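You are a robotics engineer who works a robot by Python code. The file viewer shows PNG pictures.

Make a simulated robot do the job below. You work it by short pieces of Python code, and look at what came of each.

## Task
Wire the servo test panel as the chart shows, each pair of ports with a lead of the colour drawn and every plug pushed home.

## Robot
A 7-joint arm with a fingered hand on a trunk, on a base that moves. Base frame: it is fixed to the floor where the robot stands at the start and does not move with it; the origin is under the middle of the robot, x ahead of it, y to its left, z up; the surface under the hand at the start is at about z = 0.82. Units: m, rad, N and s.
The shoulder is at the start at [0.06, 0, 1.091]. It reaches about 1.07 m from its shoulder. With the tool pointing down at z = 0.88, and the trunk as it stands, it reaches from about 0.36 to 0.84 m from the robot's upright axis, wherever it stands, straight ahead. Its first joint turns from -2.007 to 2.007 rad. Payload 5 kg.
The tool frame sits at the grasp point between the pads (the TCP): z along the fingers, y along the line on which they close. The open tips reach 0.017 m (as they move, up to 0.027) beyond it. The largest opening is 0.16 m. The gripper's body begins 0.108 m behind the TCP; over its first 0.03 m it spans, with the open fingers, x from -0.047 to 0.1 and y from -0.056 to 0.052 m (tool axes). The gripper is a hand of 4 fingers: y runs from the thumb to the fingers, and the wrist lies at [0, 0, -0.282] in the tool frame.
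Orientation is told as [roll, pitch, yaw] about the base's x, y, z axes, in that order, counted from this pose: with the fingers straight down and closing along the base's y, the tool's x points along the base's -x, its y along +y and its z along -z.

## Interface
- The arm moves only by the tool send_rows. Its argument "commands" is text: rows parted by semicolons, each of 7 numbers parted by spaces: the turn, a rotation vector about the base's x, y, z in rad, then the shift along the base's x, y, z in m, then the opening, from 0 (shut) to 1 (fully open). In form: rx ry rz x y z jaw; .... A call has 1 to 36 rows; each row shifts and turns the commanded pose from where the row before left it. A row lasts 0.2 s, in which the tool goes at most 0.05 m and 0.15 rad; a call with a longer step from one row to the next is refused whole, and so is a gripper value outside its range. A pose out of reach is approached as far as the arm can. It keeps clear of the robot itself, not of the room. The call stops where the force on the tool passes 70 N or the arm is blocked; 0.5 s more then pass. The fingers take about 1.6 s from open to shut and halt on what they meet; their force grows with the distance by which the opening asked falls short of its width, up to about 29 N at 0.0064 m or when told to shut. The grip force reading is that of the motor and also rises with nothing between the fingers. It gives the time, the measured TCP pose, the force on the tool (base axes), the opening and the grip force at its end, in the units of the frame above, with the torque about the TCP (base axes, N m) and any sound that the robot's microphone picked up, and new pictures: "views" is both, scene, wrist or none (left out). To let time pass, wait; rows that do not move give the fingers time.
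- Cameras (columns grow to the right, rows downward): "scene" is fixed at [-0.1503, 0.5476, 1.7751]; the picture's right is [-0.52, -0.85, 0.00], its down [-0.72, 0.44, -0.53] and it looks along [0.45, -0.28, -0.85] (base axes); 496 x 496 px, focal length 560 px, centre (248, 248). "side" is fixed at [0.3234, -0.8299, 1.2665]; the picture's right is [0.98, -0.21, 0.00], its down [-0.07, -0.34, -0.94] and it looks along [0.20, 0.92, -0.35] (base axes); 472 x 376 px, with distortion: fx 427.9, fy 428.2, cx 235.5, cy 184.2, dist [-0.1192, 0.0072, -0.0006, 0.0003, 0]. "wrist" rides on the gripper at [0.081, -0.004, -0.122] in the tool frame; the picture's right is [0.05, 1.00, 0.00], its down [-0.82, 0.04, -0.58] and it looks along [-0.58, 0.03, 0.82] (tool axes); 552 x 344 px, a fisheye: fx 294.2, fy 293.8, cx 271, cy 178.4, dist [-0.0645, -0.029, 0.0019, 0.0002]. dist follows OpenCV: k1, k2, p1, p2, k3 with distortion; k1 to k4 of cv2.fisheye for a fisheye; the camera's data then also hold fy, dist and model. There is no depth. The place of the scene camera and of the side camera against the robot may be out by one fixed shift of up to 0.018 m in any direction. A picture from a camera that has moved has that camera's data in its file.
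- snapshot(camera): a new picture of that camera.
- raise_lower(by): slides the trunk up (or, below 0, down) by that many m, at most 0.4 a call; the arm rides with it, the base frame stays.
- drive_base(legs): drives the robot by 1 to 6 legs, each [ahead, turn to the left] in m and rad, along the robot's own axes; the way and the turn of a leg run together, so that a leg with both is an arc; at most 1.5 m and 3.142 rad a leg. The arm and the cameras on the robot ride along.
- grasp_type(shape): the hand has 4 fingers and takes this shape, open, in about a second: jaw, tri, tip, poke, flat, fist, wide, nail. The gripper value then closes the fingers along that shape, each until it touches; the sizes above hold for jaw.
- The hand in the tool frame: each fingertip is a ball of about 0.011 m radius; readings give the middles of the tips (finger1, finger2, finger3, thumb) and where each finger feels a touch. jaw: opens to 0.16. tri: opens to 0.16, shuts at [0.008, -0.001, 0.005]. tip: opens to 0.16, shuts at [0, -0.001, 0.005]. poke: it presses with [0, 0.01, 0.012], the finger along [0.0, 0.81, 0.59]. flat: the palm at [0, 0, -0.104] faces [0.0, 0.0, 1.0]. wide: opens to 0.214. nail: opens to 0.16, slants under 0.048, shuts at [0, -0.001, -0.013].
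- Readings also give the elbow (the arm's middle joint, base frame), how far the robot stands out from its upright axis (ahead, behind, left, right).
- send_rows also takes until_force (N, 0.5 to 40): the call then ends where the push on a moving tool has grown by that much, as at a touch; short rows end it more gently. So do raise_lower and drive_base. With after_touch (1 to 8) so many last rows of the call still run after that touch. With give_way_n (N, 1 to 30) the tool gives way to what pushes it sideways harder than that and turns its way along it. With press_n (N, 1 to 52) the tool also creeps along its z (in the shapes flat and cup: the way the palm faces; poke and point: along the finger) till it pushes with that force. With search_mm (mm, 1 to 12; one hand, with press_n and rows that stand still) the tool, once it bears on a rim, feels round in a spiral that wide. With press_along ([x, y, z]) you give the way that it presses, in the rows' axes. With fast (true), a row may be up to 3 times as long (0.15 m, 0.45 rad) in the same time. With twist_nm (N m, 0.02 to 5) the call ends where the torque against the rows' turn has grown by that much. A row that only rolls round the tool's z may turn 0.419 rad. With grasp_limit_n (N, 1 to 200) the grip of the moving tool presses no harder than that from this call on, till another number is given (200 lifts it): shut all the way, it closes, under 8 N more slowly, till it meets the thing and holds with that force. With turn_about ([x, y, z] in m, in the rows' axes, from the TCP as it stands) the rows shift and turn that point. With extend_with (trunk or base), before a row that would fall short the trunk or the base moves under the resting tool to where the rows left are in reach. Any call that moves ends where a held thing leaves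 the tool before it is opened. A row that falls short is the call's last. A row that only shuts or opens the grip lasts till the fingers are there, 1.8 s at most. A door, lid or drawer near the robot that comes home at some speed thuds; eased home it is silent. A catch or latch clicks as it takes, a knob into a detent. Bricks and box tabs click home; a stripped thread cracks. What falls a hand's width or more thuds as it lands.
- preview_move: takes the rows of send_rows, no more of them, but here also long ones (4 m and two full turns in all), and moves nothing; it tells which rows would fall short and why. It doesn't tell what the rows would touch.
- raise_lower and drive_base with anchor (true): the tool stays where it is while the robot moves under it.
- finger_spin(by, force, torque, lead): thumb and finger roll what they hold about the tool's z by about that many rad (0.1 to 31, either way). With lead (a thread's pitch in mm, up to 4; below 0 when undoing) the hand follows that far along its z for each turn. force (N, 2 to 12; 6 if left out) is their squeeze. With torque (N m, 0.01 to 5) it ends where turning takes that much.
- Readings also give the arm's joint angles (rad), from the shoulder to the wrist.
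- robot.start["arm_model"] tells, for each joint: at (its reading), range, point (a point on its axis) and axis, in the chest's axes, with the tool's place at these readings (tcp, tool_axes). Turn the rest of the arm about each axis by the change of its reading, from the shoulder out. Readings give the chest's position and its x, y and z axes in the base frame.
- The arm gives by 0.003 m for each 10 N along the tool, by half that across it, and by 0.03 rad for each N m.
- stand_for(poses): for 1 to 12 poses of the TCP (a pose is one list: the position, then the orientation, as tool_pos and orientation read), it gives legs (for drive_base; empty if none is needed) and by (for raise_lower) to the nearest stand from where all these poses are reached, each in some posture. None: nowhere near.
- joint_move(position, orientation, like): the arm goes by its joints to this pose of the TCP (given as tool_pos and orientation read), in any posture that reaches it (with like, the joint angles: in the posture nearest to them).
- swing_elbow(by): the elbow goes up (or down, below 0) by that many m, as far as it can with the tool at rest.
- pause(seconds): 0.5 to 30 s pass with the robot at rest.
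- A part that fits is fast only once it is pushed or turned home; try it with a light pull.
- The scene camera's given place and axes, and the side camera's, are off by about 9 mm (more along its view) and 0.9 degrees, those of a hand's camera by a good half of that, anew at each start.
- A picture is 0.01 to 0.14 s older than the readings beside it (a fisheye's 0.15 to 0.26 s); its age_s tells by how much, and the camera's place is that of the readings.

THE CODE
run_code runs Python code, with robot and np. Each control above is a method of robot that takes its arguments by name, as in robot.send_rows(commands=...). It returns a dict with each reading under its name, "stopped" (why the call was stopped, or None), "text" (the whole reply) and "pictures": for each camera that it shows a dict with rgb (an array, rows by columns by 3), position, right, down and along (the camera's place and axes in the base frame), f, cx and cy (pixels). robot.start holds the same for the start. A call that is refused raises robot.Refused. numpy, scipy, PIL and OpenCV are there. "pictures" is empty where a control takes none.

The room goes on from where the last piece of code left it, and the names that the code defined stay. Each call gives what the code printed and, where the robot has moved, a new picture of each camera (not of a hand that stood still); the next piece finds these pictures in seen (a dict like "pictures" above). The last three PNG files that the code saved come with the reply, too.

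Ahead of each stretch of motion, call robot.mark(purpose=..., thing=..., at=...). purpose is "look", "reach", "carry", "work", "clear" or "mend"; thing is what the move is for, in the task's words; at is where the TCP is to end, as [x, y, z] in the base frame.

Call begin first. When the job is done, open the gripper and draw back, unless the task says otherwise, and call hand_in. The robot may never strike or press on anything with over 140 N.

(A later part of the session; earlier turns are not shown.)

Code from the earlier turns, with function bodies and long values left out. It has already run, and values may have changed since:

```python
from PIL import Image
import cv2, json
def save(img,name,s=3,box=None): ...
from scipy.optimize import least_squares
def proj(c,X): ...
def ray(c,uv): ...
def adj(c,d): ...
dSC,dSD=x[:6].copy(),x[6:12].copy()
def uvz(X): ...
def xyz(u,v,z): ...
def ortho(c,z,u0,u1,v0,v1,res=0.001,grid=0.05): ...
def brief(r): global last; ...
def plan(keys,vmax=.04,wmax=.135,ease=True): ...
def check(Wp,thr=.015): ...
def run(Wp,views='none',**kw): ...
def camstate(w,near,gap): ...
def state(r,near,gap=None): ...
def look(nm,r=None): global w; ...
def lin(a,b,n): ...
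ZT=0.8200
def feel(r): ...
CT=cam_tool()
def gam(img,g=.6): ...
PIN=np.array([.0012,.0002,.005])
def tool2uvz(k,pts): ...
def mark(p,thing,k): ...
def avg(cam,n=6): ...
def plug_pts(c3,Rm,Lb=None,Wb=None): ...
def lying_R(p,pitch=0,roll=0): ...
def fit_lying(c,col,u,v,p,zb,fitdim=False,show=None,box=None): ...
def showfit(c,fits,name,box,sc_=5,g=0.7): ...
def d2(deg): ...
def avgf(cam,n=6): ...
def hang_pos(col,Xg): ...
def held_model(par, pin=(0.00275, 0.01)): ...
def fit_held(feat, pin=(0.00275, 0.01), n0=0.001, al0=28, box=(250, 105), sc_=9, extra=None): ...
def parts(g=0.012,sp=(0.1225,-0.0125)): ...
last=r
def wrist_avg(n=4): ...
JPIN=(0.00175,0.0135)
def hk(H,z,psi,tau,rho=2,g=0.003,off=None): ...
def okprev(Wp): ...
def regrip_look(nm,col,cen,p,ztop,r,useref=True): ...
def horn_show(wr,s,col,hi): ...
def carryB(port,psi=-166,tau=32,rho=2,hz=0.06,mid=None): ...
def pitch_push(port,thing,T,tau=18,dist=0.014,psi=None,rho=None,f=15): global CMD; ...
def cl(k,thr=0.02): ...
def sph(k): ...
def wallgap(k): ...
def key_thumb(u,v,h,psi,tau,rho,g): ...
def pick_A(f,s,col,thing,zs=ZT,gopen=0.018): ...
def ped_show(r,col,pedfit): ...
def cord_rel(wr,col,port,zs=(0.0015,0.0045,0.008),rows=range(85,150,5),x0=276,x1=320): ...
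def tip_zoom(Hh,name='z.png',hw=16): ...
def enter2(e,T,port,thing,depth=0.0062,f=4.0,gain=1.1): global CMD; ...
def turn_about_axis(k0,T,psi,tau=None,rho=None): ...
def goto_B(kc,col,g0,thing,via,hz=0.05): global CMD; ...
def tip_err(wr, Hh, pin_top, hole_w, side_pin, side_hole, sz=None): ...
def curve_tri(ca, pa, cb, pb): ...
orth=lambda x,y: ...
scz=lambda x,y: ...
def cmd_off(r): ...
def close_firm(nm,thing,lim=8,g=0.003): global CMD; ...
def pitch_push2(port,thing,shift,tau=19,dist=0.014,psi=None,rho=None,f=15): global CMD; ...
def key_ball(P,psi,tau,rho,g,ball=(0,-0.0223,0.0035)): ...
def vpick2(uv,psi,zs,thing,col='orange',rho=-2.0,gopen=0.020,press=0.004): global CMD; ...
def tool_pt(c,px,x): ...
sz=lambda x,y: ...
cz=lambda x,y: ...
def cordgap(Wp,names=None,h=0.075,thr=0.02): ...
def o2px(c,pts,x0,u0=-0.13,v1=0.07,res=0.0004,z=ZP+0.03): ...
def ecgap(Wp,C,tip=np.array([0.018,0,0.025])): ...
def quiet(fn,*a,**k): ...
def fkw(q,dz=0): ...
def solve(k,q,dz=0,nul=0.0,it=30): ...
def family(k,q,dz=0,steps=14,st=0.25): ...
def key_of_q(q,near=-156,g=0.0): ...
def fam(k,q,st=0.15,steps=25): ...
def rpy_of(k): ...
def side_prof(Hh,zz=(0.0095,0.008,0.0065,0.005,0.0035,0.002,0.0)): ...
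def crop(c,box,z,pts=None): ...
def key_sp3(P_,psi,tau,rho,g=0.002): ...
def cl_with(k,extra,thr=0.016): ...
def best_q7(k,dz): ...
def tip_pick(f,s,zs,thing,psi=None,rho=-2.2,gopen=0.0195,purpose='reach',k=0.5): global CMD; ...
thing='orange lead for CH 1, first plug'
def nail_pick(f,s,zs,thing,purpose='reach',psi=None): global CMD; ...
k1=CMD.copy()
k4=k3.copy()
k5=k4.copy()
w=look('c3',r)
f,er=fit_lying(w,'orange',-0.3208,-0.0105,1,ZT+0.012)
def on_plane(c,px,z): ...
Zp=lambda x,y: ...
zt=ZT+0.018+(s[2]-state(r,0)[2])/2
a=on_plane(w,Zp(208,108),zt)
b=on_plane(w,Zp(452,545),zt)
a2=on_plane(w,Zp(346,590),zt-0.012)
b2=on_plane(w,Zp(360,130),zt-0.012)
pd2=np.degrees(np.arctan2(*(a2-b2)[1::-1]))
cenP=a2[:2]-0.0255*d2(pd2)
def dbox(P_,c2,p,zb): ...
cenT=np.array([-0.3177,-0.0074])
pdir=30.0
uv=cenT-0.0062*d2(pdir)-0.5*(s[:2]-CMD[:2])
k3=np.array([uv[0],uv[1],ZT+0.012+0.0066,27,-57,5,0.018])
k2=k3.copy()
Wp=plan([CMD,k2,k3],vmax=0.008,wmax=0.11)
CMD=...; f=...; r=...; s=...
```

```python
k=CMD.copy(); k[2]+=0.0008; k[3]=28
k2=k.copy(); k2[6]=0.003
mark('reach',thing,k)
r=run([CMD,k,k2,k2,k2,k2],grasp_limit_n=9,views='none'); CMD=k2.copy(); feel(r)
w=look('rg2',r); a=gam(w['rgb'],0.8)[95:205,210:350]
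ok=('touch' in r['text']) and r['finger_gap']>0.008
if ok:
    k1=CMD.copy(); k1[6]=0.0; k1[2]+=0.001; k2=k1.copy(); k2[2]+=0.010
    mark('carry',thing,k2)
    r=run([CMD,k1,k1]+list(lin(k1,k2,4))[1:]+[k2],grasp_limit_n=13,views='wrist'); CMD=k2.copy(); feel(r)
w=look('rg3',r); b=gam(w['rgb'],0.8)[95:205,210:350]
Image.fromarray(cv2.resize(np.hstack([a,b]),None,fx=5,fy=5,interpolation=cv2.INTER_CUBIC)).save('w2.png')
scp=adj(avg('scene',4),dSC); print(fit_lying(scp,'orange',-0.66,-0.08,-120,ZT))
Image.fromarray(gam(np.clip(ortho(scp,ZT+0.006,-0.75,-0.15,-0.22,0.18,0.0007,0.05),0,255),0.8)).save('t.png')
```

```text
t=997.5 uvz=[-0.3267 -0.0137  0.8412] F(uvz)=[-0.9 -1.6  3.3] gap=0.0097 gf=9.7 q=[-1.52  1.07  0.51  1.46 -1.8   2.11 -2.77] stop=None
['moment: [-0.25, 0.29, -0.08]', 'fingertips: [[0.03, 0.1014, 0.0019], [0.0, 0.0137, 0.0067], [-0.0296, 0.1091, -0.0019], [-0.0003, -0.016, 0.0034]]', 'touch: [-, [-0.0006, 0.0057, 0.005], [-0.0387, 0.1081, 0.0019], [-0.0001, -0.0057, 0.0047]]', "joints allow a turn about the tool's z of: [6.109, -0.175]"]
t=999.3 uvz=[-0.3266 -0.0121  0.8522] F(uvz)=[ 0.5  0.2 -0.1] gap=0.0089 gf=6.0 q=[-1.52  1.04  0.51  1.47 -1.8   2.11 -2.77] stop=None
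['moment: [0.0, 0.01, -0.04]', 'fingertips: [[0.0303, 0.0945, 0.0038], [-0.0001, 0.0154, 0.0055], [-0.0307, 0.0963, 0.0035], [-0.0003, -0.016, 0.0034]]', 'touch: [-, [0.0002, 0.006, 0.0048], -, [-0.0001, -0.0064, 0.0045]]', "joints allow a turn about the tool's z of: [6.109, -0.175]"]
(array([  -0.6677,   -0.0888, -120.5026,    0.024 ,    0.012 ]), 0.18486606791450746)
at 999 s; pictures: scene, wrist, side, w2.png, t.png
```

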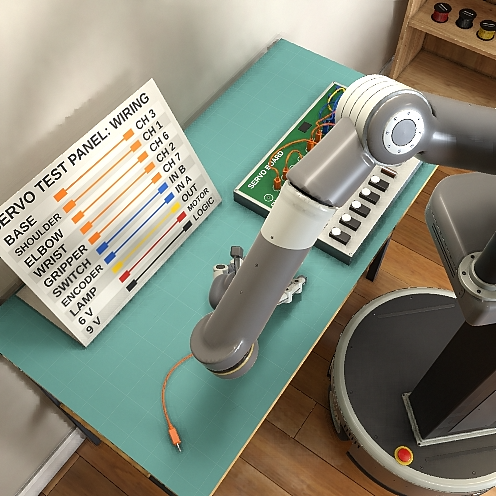

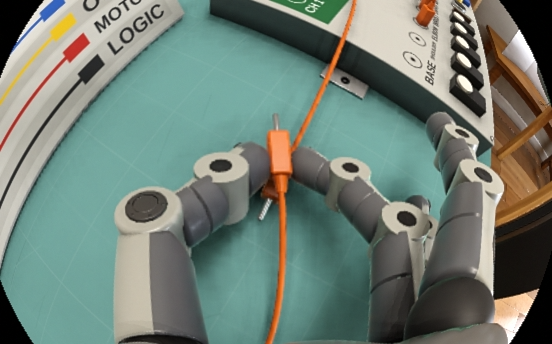

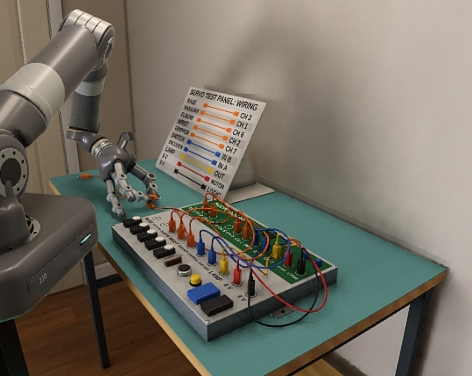

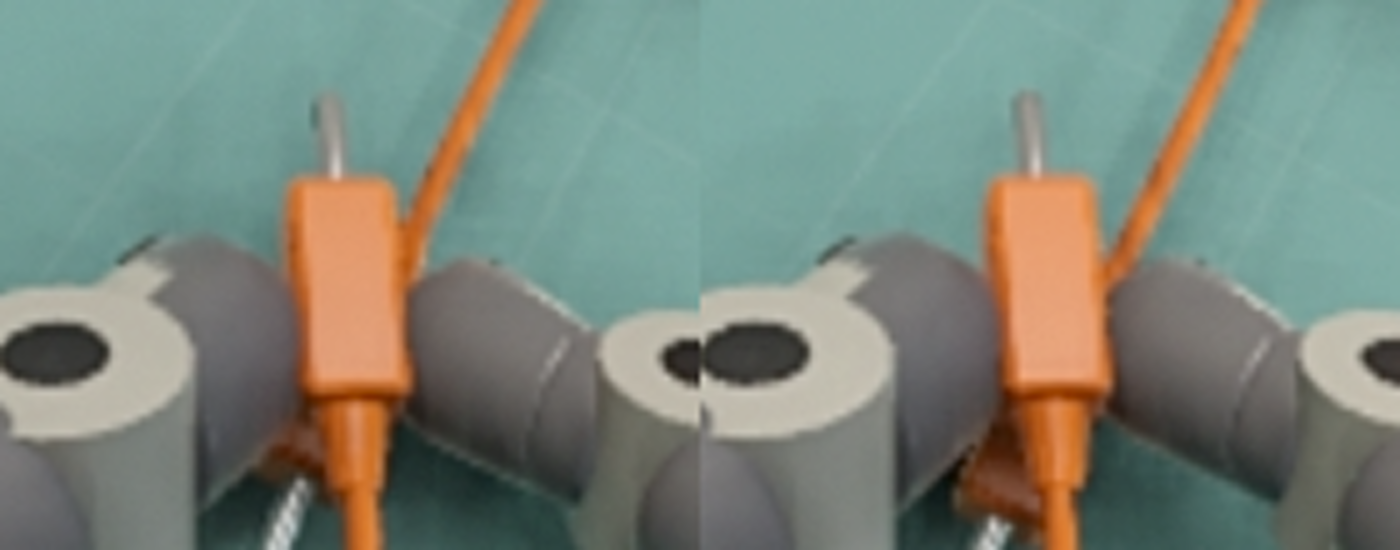

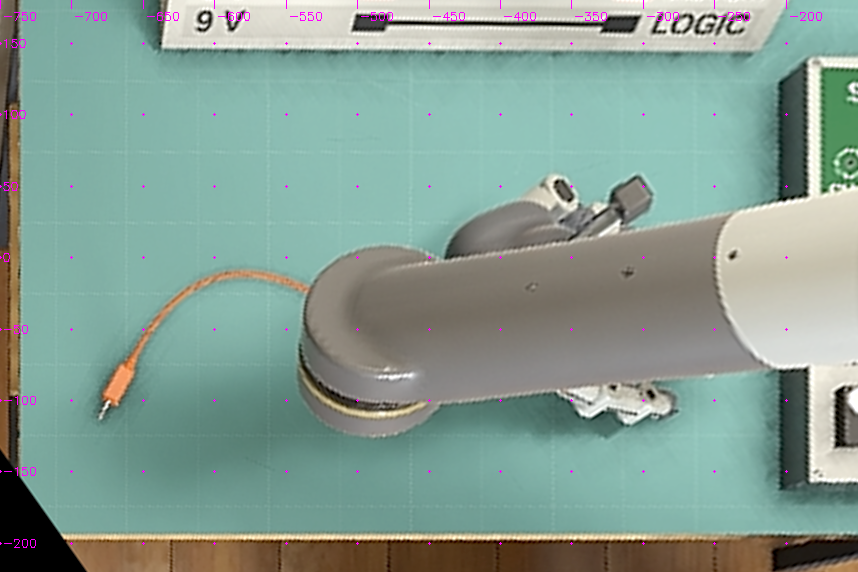

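```python
g=0.0; H0=np.array([-0.335,-0.09])
ks=[CMD.copy(),np.array([-0.325,-0.014,ZT+0.08,22,-50,5,g]),np.array([-0.32,-0.04,ZT+0.22,4,-24,3,g]),hk(H0+[-0.03,0.01],1.17,-18,-3,g=g),hk(H0+[-0.02,0.005],1.232,-45,4,g=g),hk(H0,1.242,-110,4,g=g),hk(H0,1.228,-178,4,g=g)]
Wp=plan(ks,vmax=0.03,wmax=0.125); check(Wp,0.04)
if okprev(Wp):
    mark('carry',thing,ks[-1])
    r=run([CMD,CMD]+list(Wp[1:])+[ks[-1]],grasp_limit_n=17,views='wrist'); CMD=ks[-1].copy(); feel(r)
    if r['stopped']: CMD=state(r,-90,0.0)
    else:
        r=robot.pause(seconds=1.5); brief(r)
        for i in range(2): print(hang_pos('orange',xyz(H0[0],H0[1],ZT+0.065)))
    w=look('hang'); save(gam(w['rgb'],0.8),'w2.png',5,(210,95,350,205))
```

```text
rows 36 tight: {'fing/table': (20, 0), 'thumb/table': (18, 0), 'f2d/table': (30, 0), 'thd/table': (27, 0), 'thk/table': (38, 0), 'sp3/table': (3, 0), 'sp3d/table': (15, 0), 'sp3k/table': (33, 0)}
every row is in reach
t=1004.1 uvz=[-0.325  -0.1234  1.2411] F(uvz)=[-0.2 -0.1  0.4] gap=0.0064 gf=8.3 q=[-0.73 -0.06  0.86  1.61 -0.5   1.81 -1.88] stop=None
t=1008.4 uvz=[-0.3827 -0.0927  1.2328] F(uvz)=[0.2 0.  0.3] gap=0.0068 gf=7.6 q=[-1.09  0.28  0.8   1.33 -0.95  2.04  0.35] stop=None
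['moment: [0.02, 0.0, -0.01]', 'fingertips: [[0.0296, 0.0928, 0.0047], [0.0002, 0.0117, 0.0044], [-0.03, 0.0932, 0.0045], [0.0003, -0.0151, 0.0041]]', 'touch: [-, [0.0006, 0.004, 0.0051], -, [0.0003, -0.0078, 0.0046]]', "joints allow a turn about the tool's z of: [2.618, -3.491]"]
t=1010.0 uvz=[-0.3826 -0.0928  1.2328] F(uvz)=[-0.4 -0.9 -0.5] gap=0.0068 gf=7.3 q=[-1.09  0.28  0.8   1.33 -0.95  2.04  0.35] stop=None
[-0.3367 -0.0931  0.8546]
[-0.3367 -0.093   0.8546]
at 1010 s; pictures: scene, wrist, side, w2.png
```

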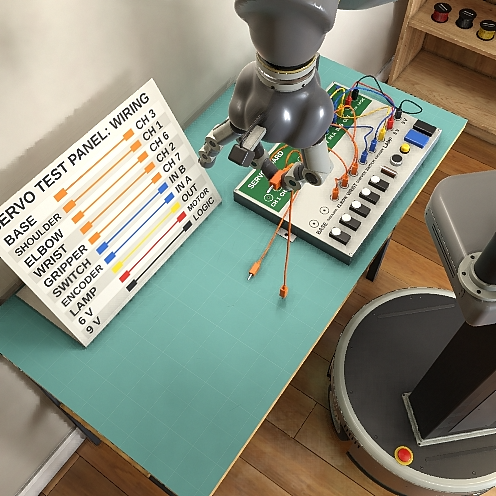

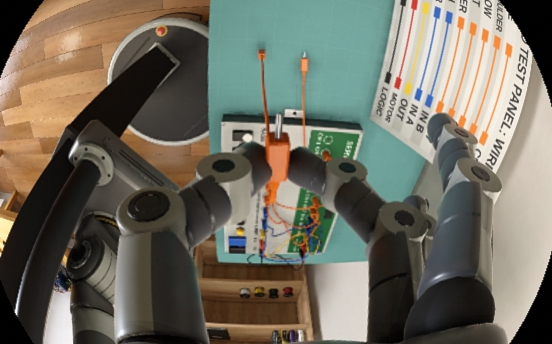

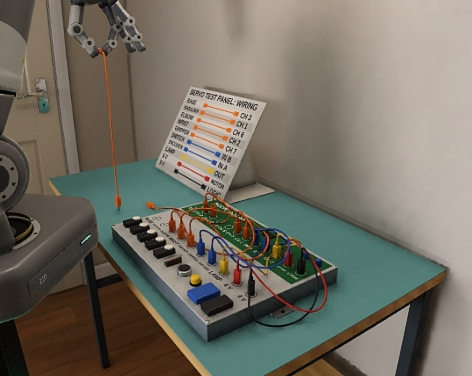

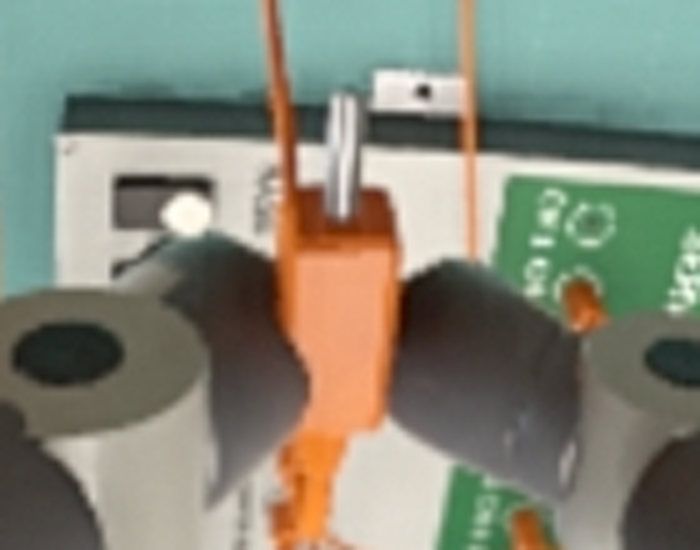

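```python
w=look('hang'); s=camstate(w,CMD[3],CMD[6]); print(s,state(r,CMD[3]))
sd8=adj(avgf('side',8),dSD); sc8=adj(avgf('scene',8),dSC); Pp=xyz(*s[:3]); ims=[]
for c in (sd8,sc8):
    q=proj(c,Pp)[0].astype(int); box=(q[0]-28,q[1]-28,q[0]+28,q[1]+28)
    ims.append(crop(c,box,12,[Pp]))
Image.fromarray(np.hstack(ims)).save('t.png')
Image.fromarray(cv2.resize(np.ascontiguousarray(gam(np.clip(wrist_avg(4)['rgb'],0,255).astype(np.uint8),0.8)[105:195,250:310]),None,fx=9,fy=9,interpolation=cv2.INTER_CUBIC)).save('w.png')
```

```text
[  -0.384    -0.0906    1.2284 -177.9964    4.1276    1.9751    0.    ] [  -0.3835   -0.0924    1.2277 -177.9657    4.0132    2.0004    0.0068]
at 1010 s; pictures: t.png, w.png
```

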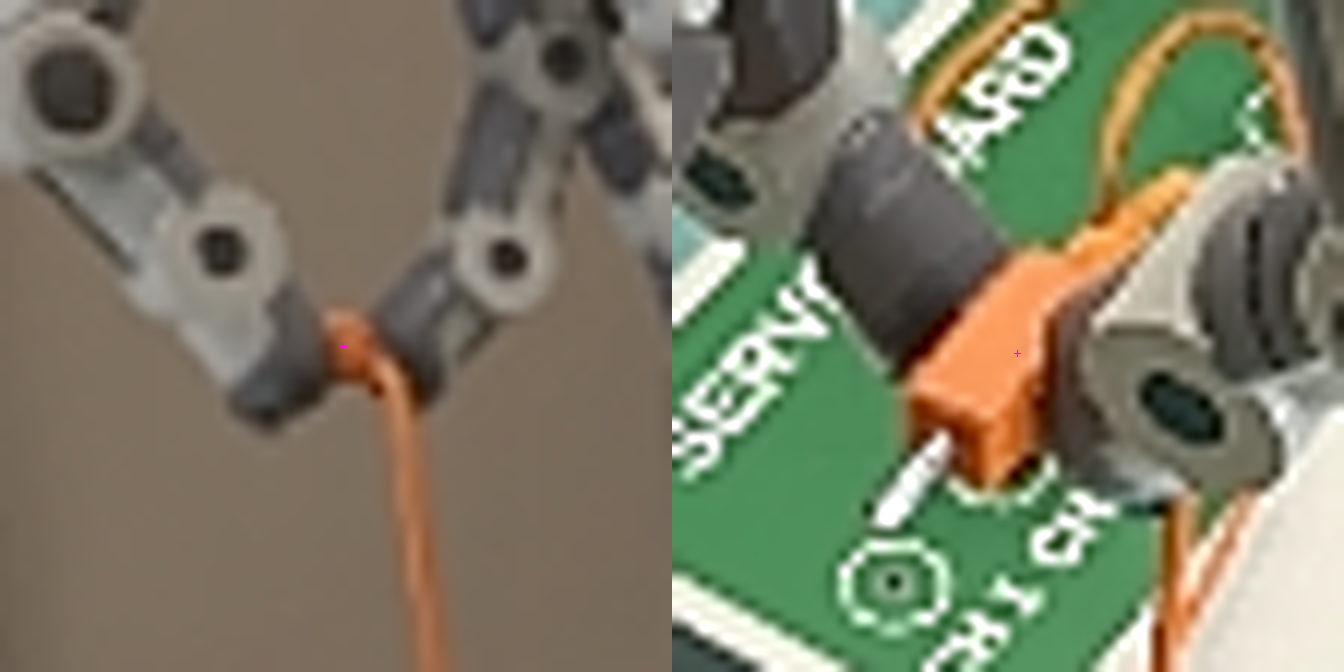

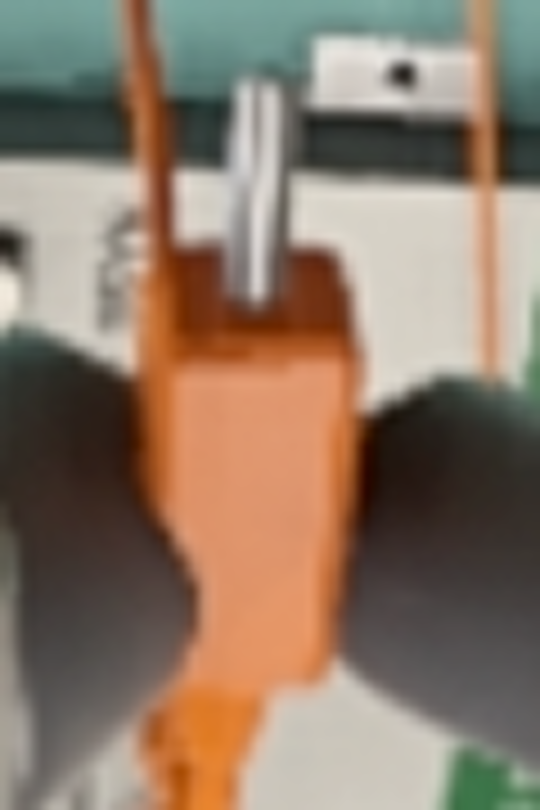

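```python
q=proj(sc8,Pp)[0].astype(int); tip_sc=(np.array([890-672,515])/12-0.5+q-28)
par,T=fit_held(dict(tip=(265,75),fl=(168,358),fr=(356,356),rr=(325,685)),pin=JPIN,n0=0.0,al0=90,extra=[(sc8,tip_sc,s)])
print(np.linalg.norm(T),np.degrees(np.arctan2(T[0],T[2])))
par,T=fit_held(dict(tip=(265,75),fl=(168,358),fr=(356,356),rr=(325,685)),pin=JPIN,n0=0.0,al0=90)
print(np.linalg.norm(T),np.degrees(np.arctan2(T[0],T[2])))
```

```text
par [ 2.5 -1.5  2.8 89.9  0.5  7.6] sd [0.4 0.2 0.8 0.  0.5 1.9] tip [ 0.028  -0.0013  0.0028] res [ 3.  -0.3  0.2 -1.5  1.7 -1.6  0.4  2.   3.  -0.   0.9  2.   5.5]
0.028167240017796136 84.19592153175006
par [ 2.5 -1.6  2.9 89.9  0.5  7.3] sd [0.4 0.2 0.8 0.  0.5 1.9] tip [ 0.028  -0.0013  0.003 ] res [ 2.7 -0.6 -0.2 -2.   1.4 -1.9 -0.   1.7  3.1 -0.   0.9]
0.028178025547912898 83.95497408286322
at 1010 s; pictures: none, as the robot has not moved
```

```python
fp,er=fit_lying(sc8,'orange',-0.322,-0.011,-176,ZT); print(fp,er)
def fit_held2(feat,al0=92,extra=None,box=(250,105),sc_=9,pin=JPIN):
    F={k_:np.array(v_,float)/sc_-0.5+np.array(box) for k_,v_ in feat.items()}
    def model(y):
        c3,Rm,b_,rl,pn,cor=held_model([y[0]/1000,y[1]/1000,y[2]/1000,y[3],y[4],y[5]],pin); return c3,Rm,pn
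    def rs(y):
        c3,Rm,pn=model(y); up=-Rm[:,2]
        P=lambda x,yy,z:proj(CT,c3+Rm[:,0]*x+Rm[:,1]*yy+up*z)[0]
        o=[(proj(CT,pn)[:,1].min()-F['tip'][1])/0.3,(P(0.012+pin[1]-0.002,0,0)[0]-F['tip'][0])/0.25]
        for nm_,x,yy,z in(('fl',1,-1,1),('fr',1,1,1),('rl',-1,-1,1),('rr',-1,1,1),('fbr',1,1,-1)):
            if nm_ in F: o+=list((P(x*0.0118,yy*0.0055,z*0.0058)-F[nm_])/[0.4,0.3])
        o+=[((PIN-c3)@up-0.0005)/0.0012,(y[3]-al0)/10,y[5]/8]
        for c,px,k_ in (extra or []):
            o+=list((proj(c,xyz(*tool2uvz(k_,[c3+Rm[:,0]*(0.012+pin[1]-0.002)])[0]))[0]-px)/0.8)
        return np.array(o)
    so=least_squares(rs,[4,0,0,al0,0,0]); c3,Rm,_=model(so.x); T=c3+Rm[:,0]*(0.012+pin[1])-PIN
    print('par',np.round(so.x,1),'tip',np.round(T,4),'res',np.round(so.fun,1)); return so.x,T
par,T=fit_held2(dict(tip=(265,75),fl=(168,358),fr=(356,356),rr=(325,685),fbr=(340,250)),extra=[(sc8,tip_sc,s)])
for tau_ in (-48,-52):
    k=np.array([-0.316,-0.011,ZT+0.0177,-178,tau_,7,0.0155]); print(tau_,cl(k,0.03))
```

```text
[  -0.3196   -0.0122 -175.4894    0.024     0.012 ] 0.11490311086744152
par [ 4.8 -1.5  0.  94.3  0.   4. ] tip [ 0.0302 -0.0015 -0.0019] res [ 1.2  0.4 -1.9 -0.9  1.7  0.2  0.5  0.4 -0.8 -0.7 -0.   0.2  0.5  0.1  1.9]
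-48 {'fing/table': 9, 'thumb/table': 4, 'f2d/table': 21, 'thd/table': 16, 'sp3/table': 11, 'sp3/chart': 27, 'sp3d/table': 22, 'sp3k/panel': 23, 'palm/panel': 27, 'box/panel': 18}
-52 {'fing/table': 8, 'thumb/table': 4, 'f2d/table': 20, 'thd/table': 14, 'thk/table': 27, 'sp3/table': 8, 'sp3/chart': 26, 'sp3d/table': 19, 'sp3k/panel': 16, 'palm/panel': 19, 'box/panel': 10}
at 1010 s; pictures: none, as the robot has not moved
```

```python
g=0.0; ped=np.array([-0.3196,-0.0122,-175.5])
Hs=[(-0.325,-0.091,1.218),(-0.283,-0.083,1.197),(-0.222,-0.070,1.155),(-0.165,-0.055,1.108),(-0.143,-0.027,1.065),(-0.16,-0.006,1.022),(-0.208,-0.004,0.962),(-0.256,-0.008,0.895)]
kf=np.array([-0.3164,-0.0105,ZT+0.018+0.006,-176,4,3,g])
ko=kf.copy(); ko[0]-=0.008; ko[2]+=0.012
ks=[CMD.copy()]+[hk(np.array(h_[:2]),h_[2],-177,4,g=g,off=0.047) for h_ in Hs]+[ko]
Wp=list(plan(ks,vmax=0.022,wmax=0.1))+list(plan([ko,kf],vmax=0.008))[1:]; check(Wp,0.025); cordgap(Wp,h=0.065,thr=0.03)
if okprev(Wp):
    mark('mend',thing,kf)
    r=run(Wp+[kf],views='wrist'); CMD=kf.copy(); feel(r)
    if r['stopped']: CMD=state(r,-176,g)
    w=look('c',r); s=camstate(w,CMD[3],CMD[6]); print(s,state(r,CMD[3]),CMD)
    hp=tool2uvz(s,[PIN+np.array(par[:3])/1000])[0]; print('held',hp)
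    showfit(w,[[xyz(*hp),lying_R(s[3])],[xyz(ped[0],ped[1],ZT+0.006),lying_R(ped[2])]],'w.png',(220,80,340,200),7)
    scp=adj(avg('scene',4),dSC)
    Image.fromarray(gam(np.clip(ortho(scp,ZT+0.02,-0.45,-0.05,-0.2,0.15,0.0005,0.05),0,255),0.8)).save('t.png')
```

```text
rows 30 tight: {'fing/table': (15, 30), 'thumb/table': (13, 30), 'sp1/table': (17, 30), 'sp3/table': (22, 30)}
cords: {}
every row is in reach
t=1016.2 uvz=[-0.3148 -0.0107  0.8499] F(uvz)=[ 0.2  0.  -0.9] gap=0.0059 gf=7.6 q=[-1.09  0.6   0.53  1.9  -0.79  0.92  0.84] stop=None
['moment: [0.02, -0.02, -0.02]', 'fingertips: [[0.03, 0.0947, 0.0046], [-0.0005, 0.0128, 0.0062], [-0.0294, 0.0948, 0.0051], [0.0003, -0.0151, 0.0041]]', 'touch: [-, [-0.0002, 0.005, 0.0051], -, [-0.0004, -0.0068, 0.0042]]', "joints allow a turn about the tool's z of: [2.618, -4.014]"]
[  -0.3163   -0.01      0.8436 -176.1405    4.1618    3.0079    0.    ] [  -0.3157   -0.0103    0.8448 -176.1082    4.1885    3.0286    0.0059] [  -0.3164   -0.0105    0.844  -176.        4.        3.        0.    ]
held [-0.321  -0.0118  0.8432]
at 1016 s; pictures: scene, wrist, side, w.png, t.png
```

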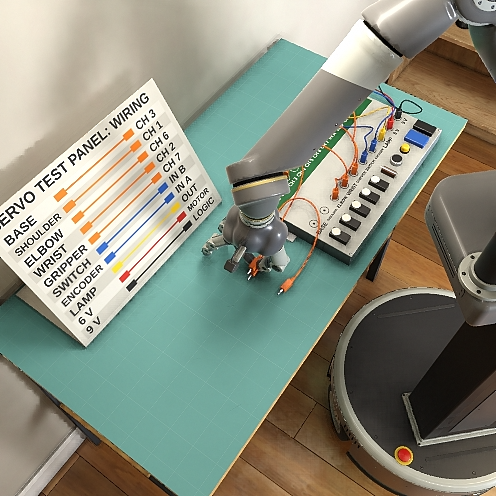

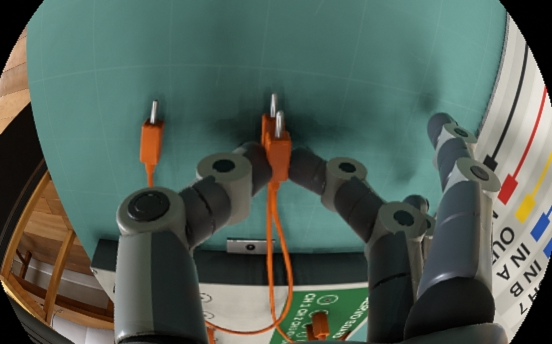

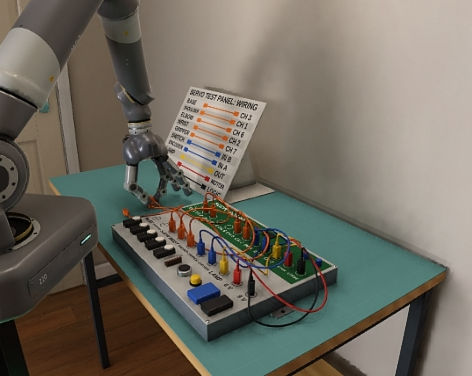

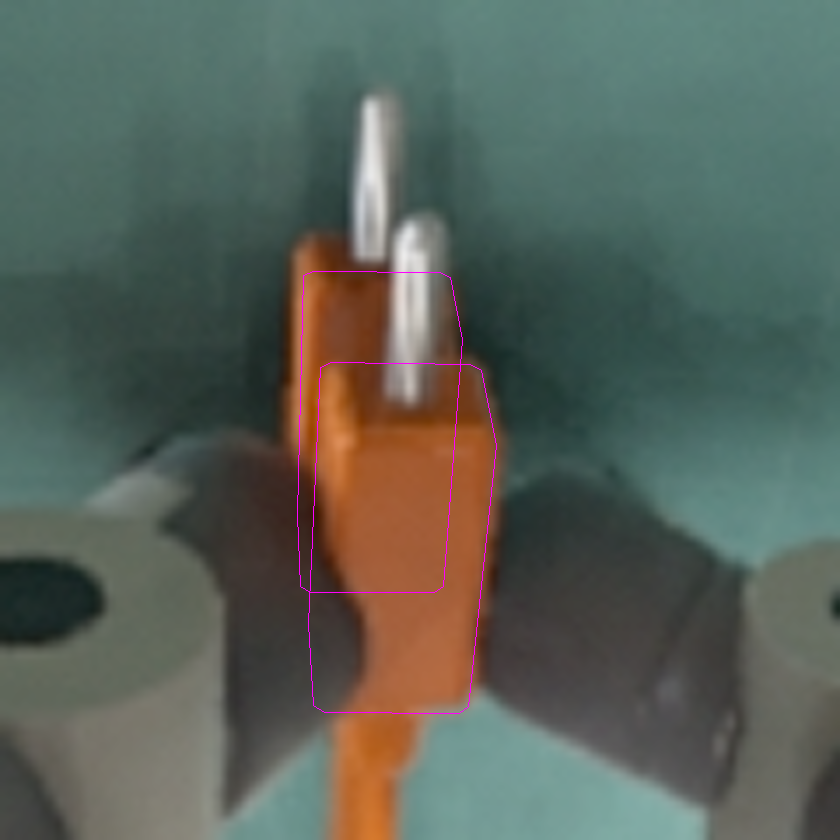

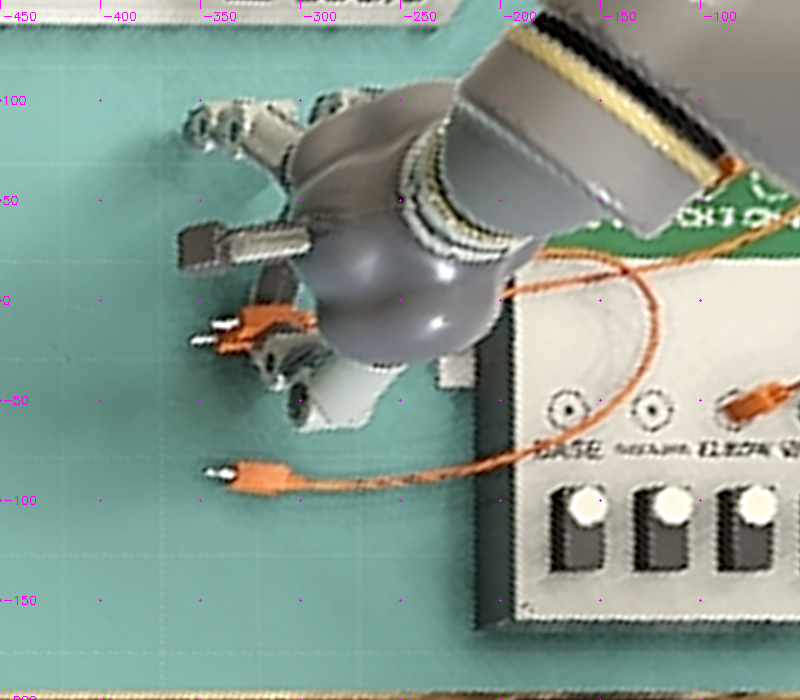

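```python
k1=CMD.copy(); k1[:2]+=[-0.0027,-0.0018]; k1[2]=ZT+0.0215; k1[5]=1; k2=k1.copy(); k2[2]=ZT+0.0168
k3=k2.copy(); k3[6]=0.0165; k3[2]+=0.0008
mark('mend',thing,k2)
r=run([CMD,k1,k1,(k1+k2)/2,k2,k2],views='none'); CMD=k2.copy(); feel(r)
r=run([CMD,k3,k3],views='wrist'); CMD=k3.copy(); feel(r)
w=look('c',r); s=camstate(w,CMD[3],CMD[6]); print(s,state(r,CMD[3]),CMD)
f,er=fit_lying(w,'orange',-0.3235,-0.0133,-176,ZT+0.012); print(f,er)
showfit(w,[[xyz(f[0],f[1],ZT+0.018),lying_R(f[2])],[xyz(-0.3228,-0.0132,ZT+0.006),lying_R(ped[2])]],'w.png',(220,80,340,200),7)
```

```text
t=1017.3 uvz=[-0.3188 -0.0139  0.8424] F(uvz)=[-1.   1.1  1.1] gap=0.0061 gf=8.2 q=[-1.08  0.63  0.53  1.88 -0.78  0.94  0.81] stop=None
['moment: [0.0, -0.01, 0.02]', 'fingertips: [[0.03, 0.0947, 0.0046], [-0.0005, 0.0128, 0.0062], [-0.0294, 0.0948, 0.0051], [0.0003, -0.0151, 0.0041]]', 'touch: [-, [0.0002, 0.0051, 0.005], -, [-0.0005, -0.0071, 0.0043]]', "joints allow a turn about the tool's z of: [2.793, -4.014]"]
t=1018.8 uvz=[-0.319  -0.0137  0.8424] F(uvz)=[ 0.3 -0.4  0.3] gap=0.0163 gf=0.1 q=[-1.08  0.63  0.53  1.88 -0.78  0.94  0.81] stop=None
['moment: [-0.01, 0.0, -0.01]', 'fingertips: [[0.0301, 0.1221, -0.0129], [-0.0005, 0.0197, 0.0063], [-0.0302, 0.1222, -0.013], [0.0006, -0.021, 0.0034]]', "joints allow a turn about the tool's z of: [2.793, -4.014]"]
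[  -0.3187   -0.0107    0.8377 -176.1997    4.2027    1.2486    0.0165] [  -0.3198   -0.0134    0.8373 -176.1848    4.1835    1.2       0.0163] [  -0.3191   -0.0123    0.8376 -176.        4.        1.        0.0165]
[  -0.3277   -0.0096 -154.7833    0.024     0.012 ] 0.26121114287452124
at 1019 s; pictures: scene, wrist, side, w.png
```

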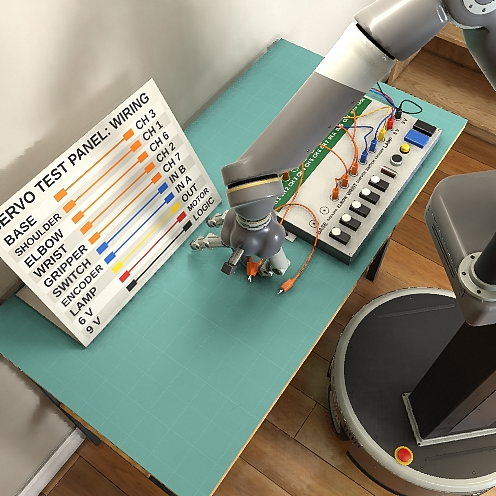

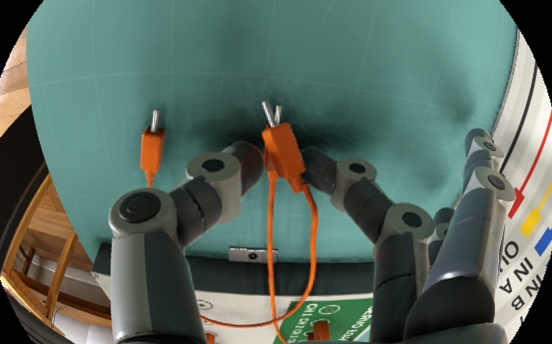

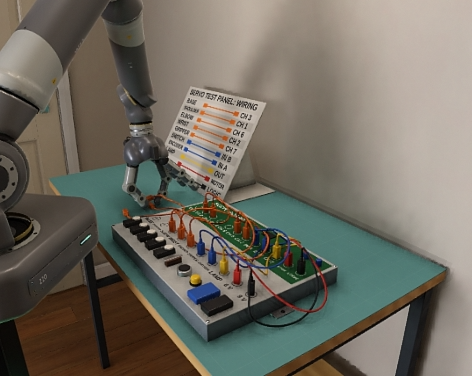

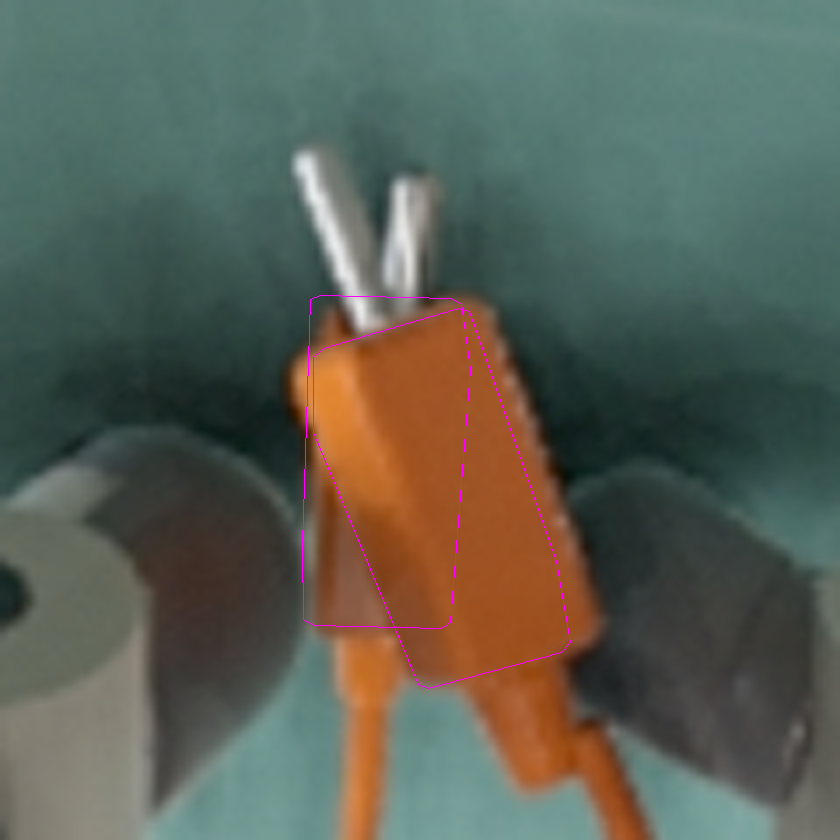

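```python
sd8=adj(avgf('side',10),dSD); sc8=adj(avgf('scene',10),dSC); Pp=xyz(-0.325,-0.011,ZT+0.018); ims=[]; boxes=[]
for c in (sd8,sc8):
    q=proj(c,Pp)[0].astype(int); box=(q[0]-22,q[1]-22,q[0]+22,q[1]+22); boxes.append(box)
    c['rgb']=np.clip(c['rgb'],0,255); ims.append(crop(c,box,16,[Pp]))
Image.fromarray(np.hstack(ims)).save('t.png')
wa=wrist_avg(8); Image.fromarray(cv2.resize(np.ascontiguousarray(gam(np.clip(wa['rgb'],0,255).astype(np.uint8),0.6)[90:215,240:330]),None,fx=8,fy=8,interpolation=cv2.INTER_CUBIC)).save('w.png')
```

```text
at 1019 s; pictures: t.png, w.png
```

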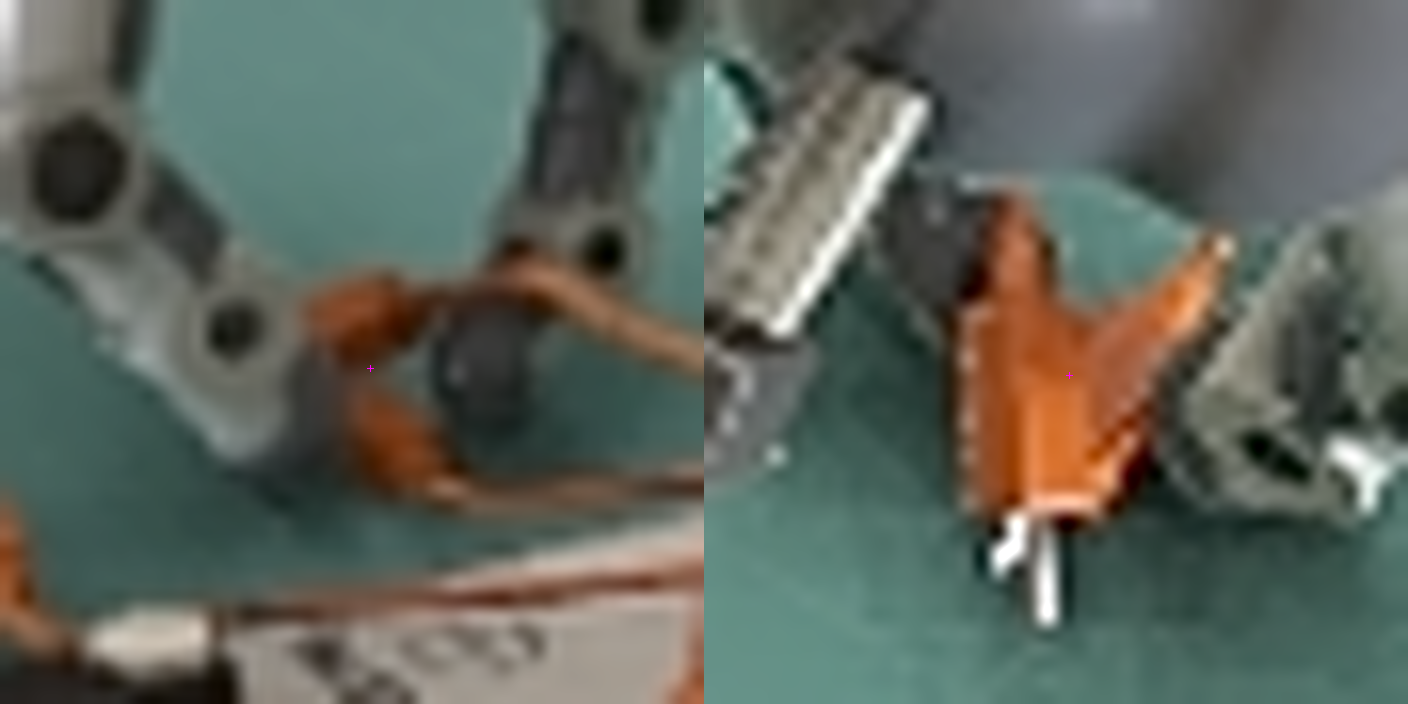

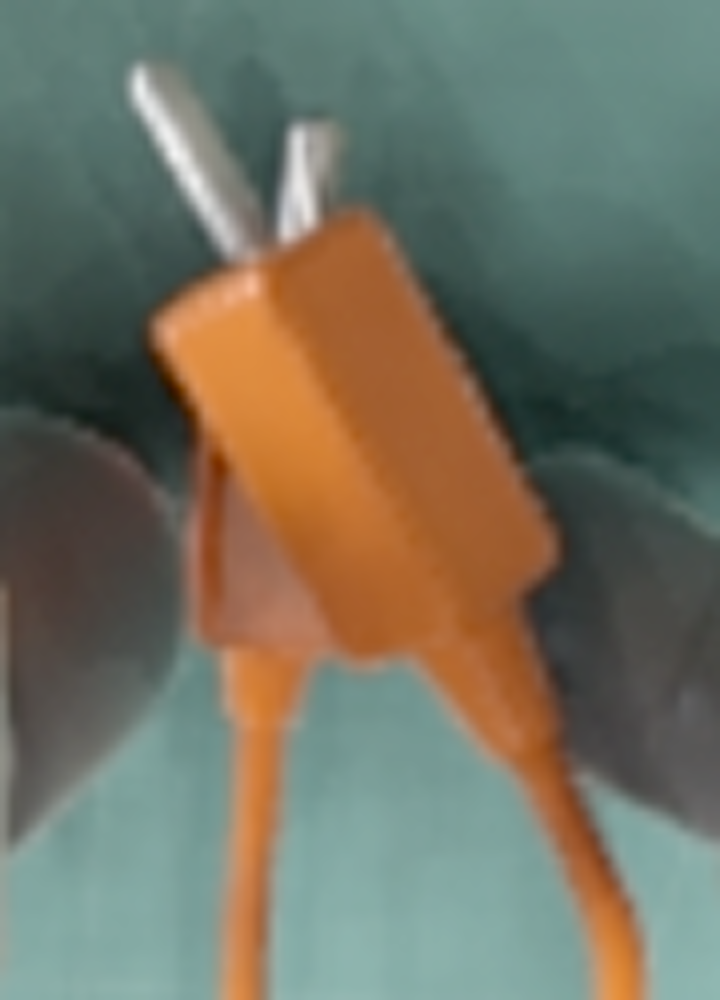

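```python
w=look('c'); s=camstate(w,CMD[3],CMD[6])
Wz=lambda x,y:np.array([x,y])/8-0.5+[240,90]; Sz=lambda x,y:np.array([x-704,y])/16-0.5+boxes[1][:2]; Dz=lambda x,y:np.array([x,y])/16-0.5+boxes[0][:2]
def pmodel(y): return xyz(*(y[:3]/1000)),lying_R(y[3],y[4],y[5])
def rs(y):
    c3,Rm=pmodel(y); P=lambda x,yy,z:c3+Rm@np.array([x,yy,z]); h=0.0054; o=[]
    for pt,px in(((0.0245,0,0),(153,75)),((-0.022,0,0),(530,755)),((0.012,h,h),(263,275)),((-0.012,h,h),(450,630)),((0.012,-h,h),(366,210)),((-0.012,-h,h),(558,552)),((0.012,h,-h),(155,330)),((-0.012,h,-h),(355,660))):
        o+=list((proj(w,P(*pt))[0]-Wz(*px))/0.5)
    o+=list((proj(sc8,P(0.0245,0,0))[0]+y[6:8]-Sz(1047,617))/0.4)+list((proj(sc8,P(-0.022,0,0))[0]+y[6:8]-Sz(1008,200))/0.6)+list(y[6:8]/0.8)
    o+=list((proj(sd8,P(-0.022,0,0))[0]-Dz(425,297))/0.8)
    return np.array(o)
so=least_squares(rs,[-327,-9,842,-150,-20,40,0,0]); y=so.x; print(np.round(y,1),np.round(so.fun,1))
c3,Rm=pmodel(y); b_,rl=plug_pts(c3,Rm); print('lowest body z',(b_[:,2].min()-ZT)*1000,'tip',uvz(c3+Rm[:,0]*0.0255)-[0,0,ZT],'boot',uvz(c3-Rm[:,0]*0.022)-[0,0,ZT])
print('balls',tool2uvz(s,[last['fingertips'][1],last['fingertips'][3]])-[0,0,ZT])
showfit(w,[[c3,Rm],[xyz(-0.3228,-0.0132,ZT+0.006),lying_R(ped[2])]],'w.png',(240,90,330,215),8)
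```

```text
[-336.1  -10.4  844.4 -141.3  -24.8   54.7    0.9   -0.2] [ 1.5  3.2 -0.3 -2.1 -2.2 -0.7  1.7  0.8  1.5 -1.3  1.1 -0.6 -0.9 -0.7 -2.8  1.5 -1.3 -1.9  1.1  3.   1.1 -0.3  1.7 -1.8]
lowest body z 12.217106854018112 tip [-0.3542 -0.0249  0.0137] boot [-0.3205  0.0021  0.0336]
balls [[-0.3182  0.0089  0.017 ]
 [-0.3168 -0.0318  0.0189]]
at 1019 s; pictures: w.png
```

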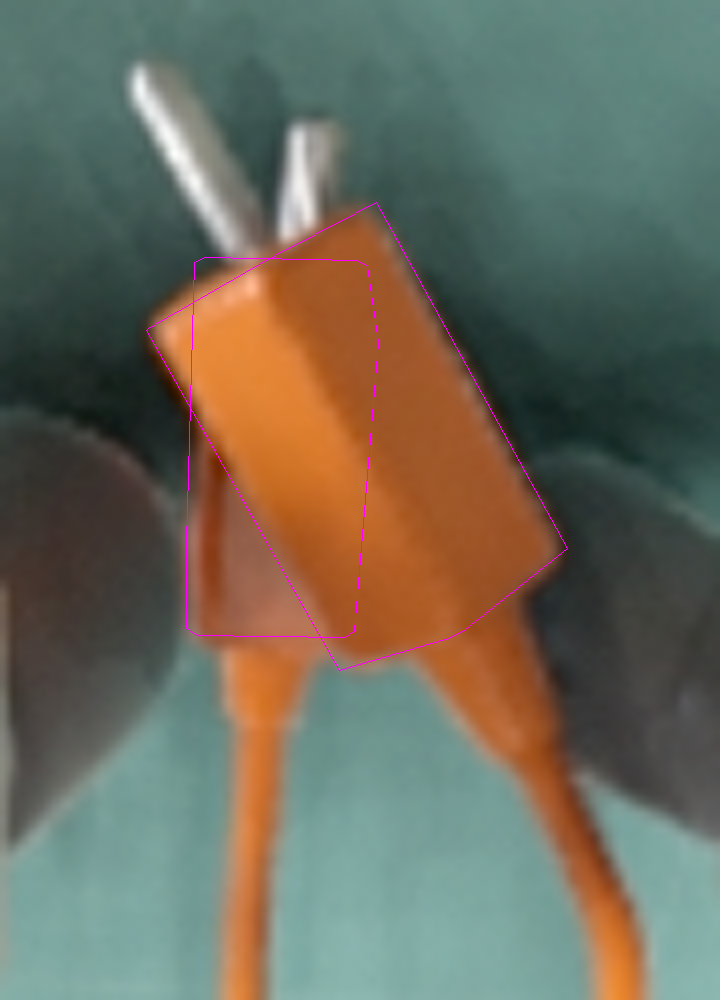

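```python
import inspect
w=robot.snapshot(camera='wrist')['pictures']['wrist']
sd=robot.snapshot(camera='side')['pictures']['side']
sc=robot.snapshot(camera='scene')['pictures']['scene']
Image.fromarray(crop(w,(130,40,430,300),3)).save('a.png')
Image.fromarray(crop(sd,(0,100,300,330),3)).save('b.png')
Image.fromarray(crop(sc,(100,100,400,400),3)).save('c.png')
```

```text
at 1019 s; pictures: a.png, b.png, c.png
```

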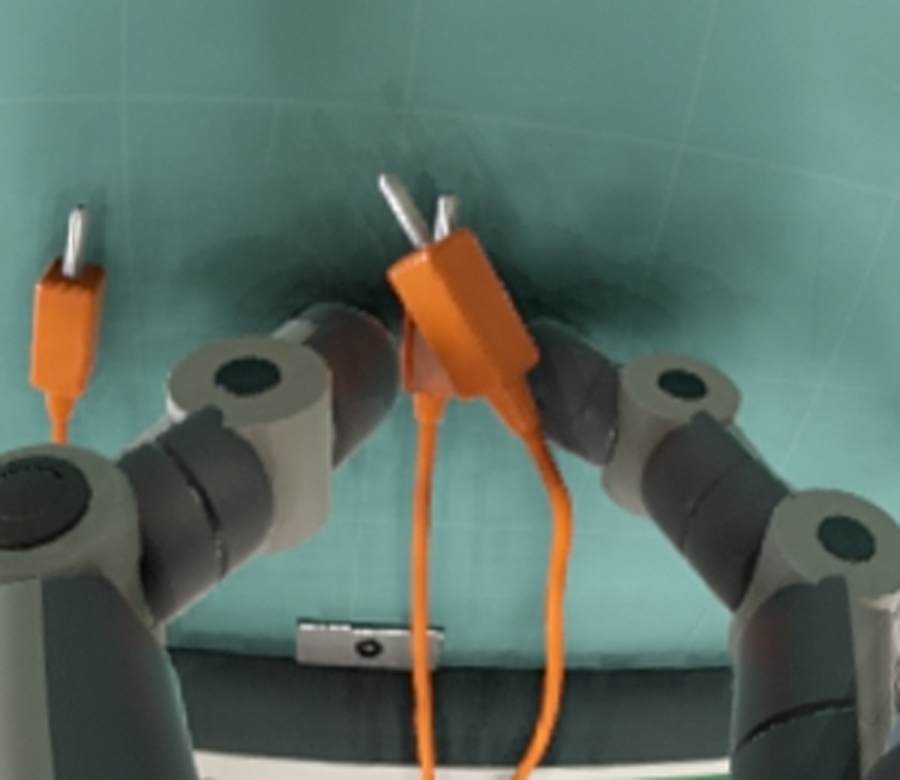

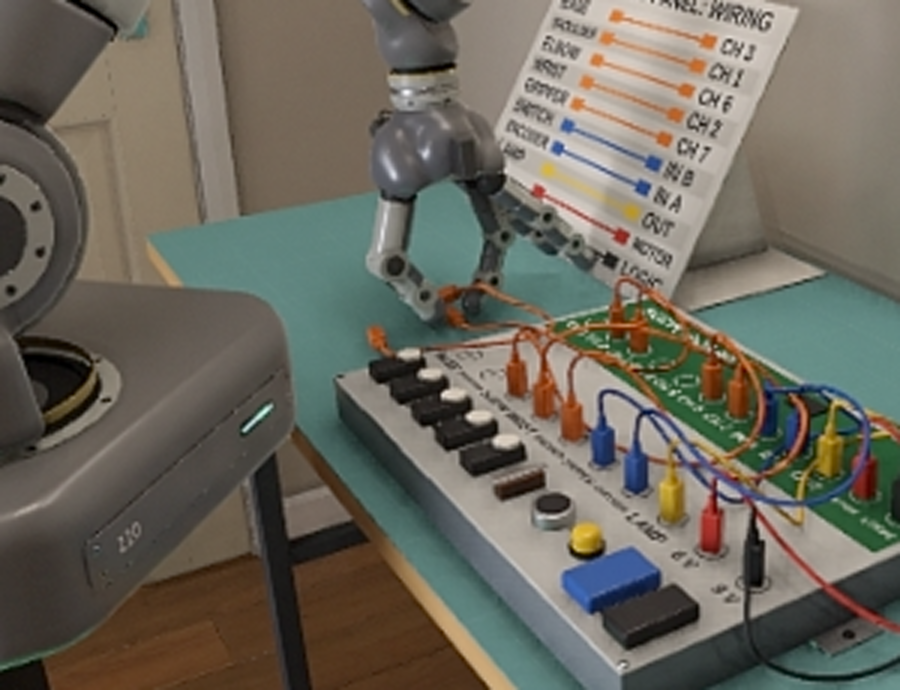

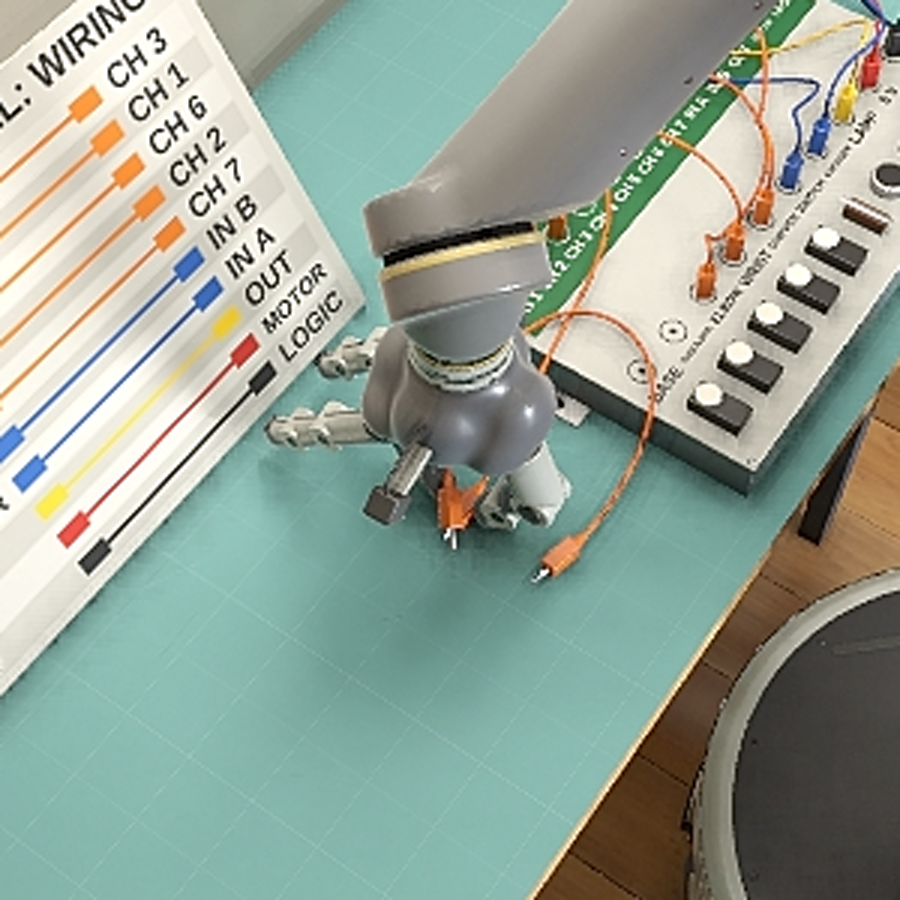

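```python
k1=CMD.copy(); k1[6]=0.034; k1[1]+=0.003
k2=k1.copy(); k2[6]=0.046; k2[1]+=0.003; k2[2]+=0.004
k3=k2.copy(); k3[2]=ZT+0.062; k3[4]=0; k3[5]=0; k3[6]=0.046; k3[0]-=0.004
Wp=[CMD,(CMD+k1)/2,k1,k2]+list(plan([k2,k3],vmax=0.016))[1:]
check(Wp)
if okprev(Wp):
    mark('mend',thing,k3)
    r=run(Wp,views='wrist'); CMD=k3.copy(); feel(r)
    w=look('settle',r)
    Image.fromarray(crop(w,(130,40,430,300),3)).save('a.png')
```

```text
rows 8 tight: {'fing/table': (8, 0), 'thumb/table': (7, 2)}
every row is in reach
t=1021.1 uvz=[-0.323  -0.005   0.8868] F(uvz)=[0.1 0.3 0.4] gap=0.0451 gf=0.0 q=[-0.99  0.57  0.6   1.86 -0.69  0.99  0.68] stop=None
['moment: [-0.01, 0.03, -0.03]', 'fingertips: [[0.0304, 0.1249, -0.0145], [0.0, 0.0344, 0.0055], [-0.0299, 0.1252, -0.015], [0.0, -0.0361, 0.0042]]', "joints allow a turn about the tool's z of: [2.793, -3.84]"]
at 1021 s; pictures: scene, wrist, side, a.png
```

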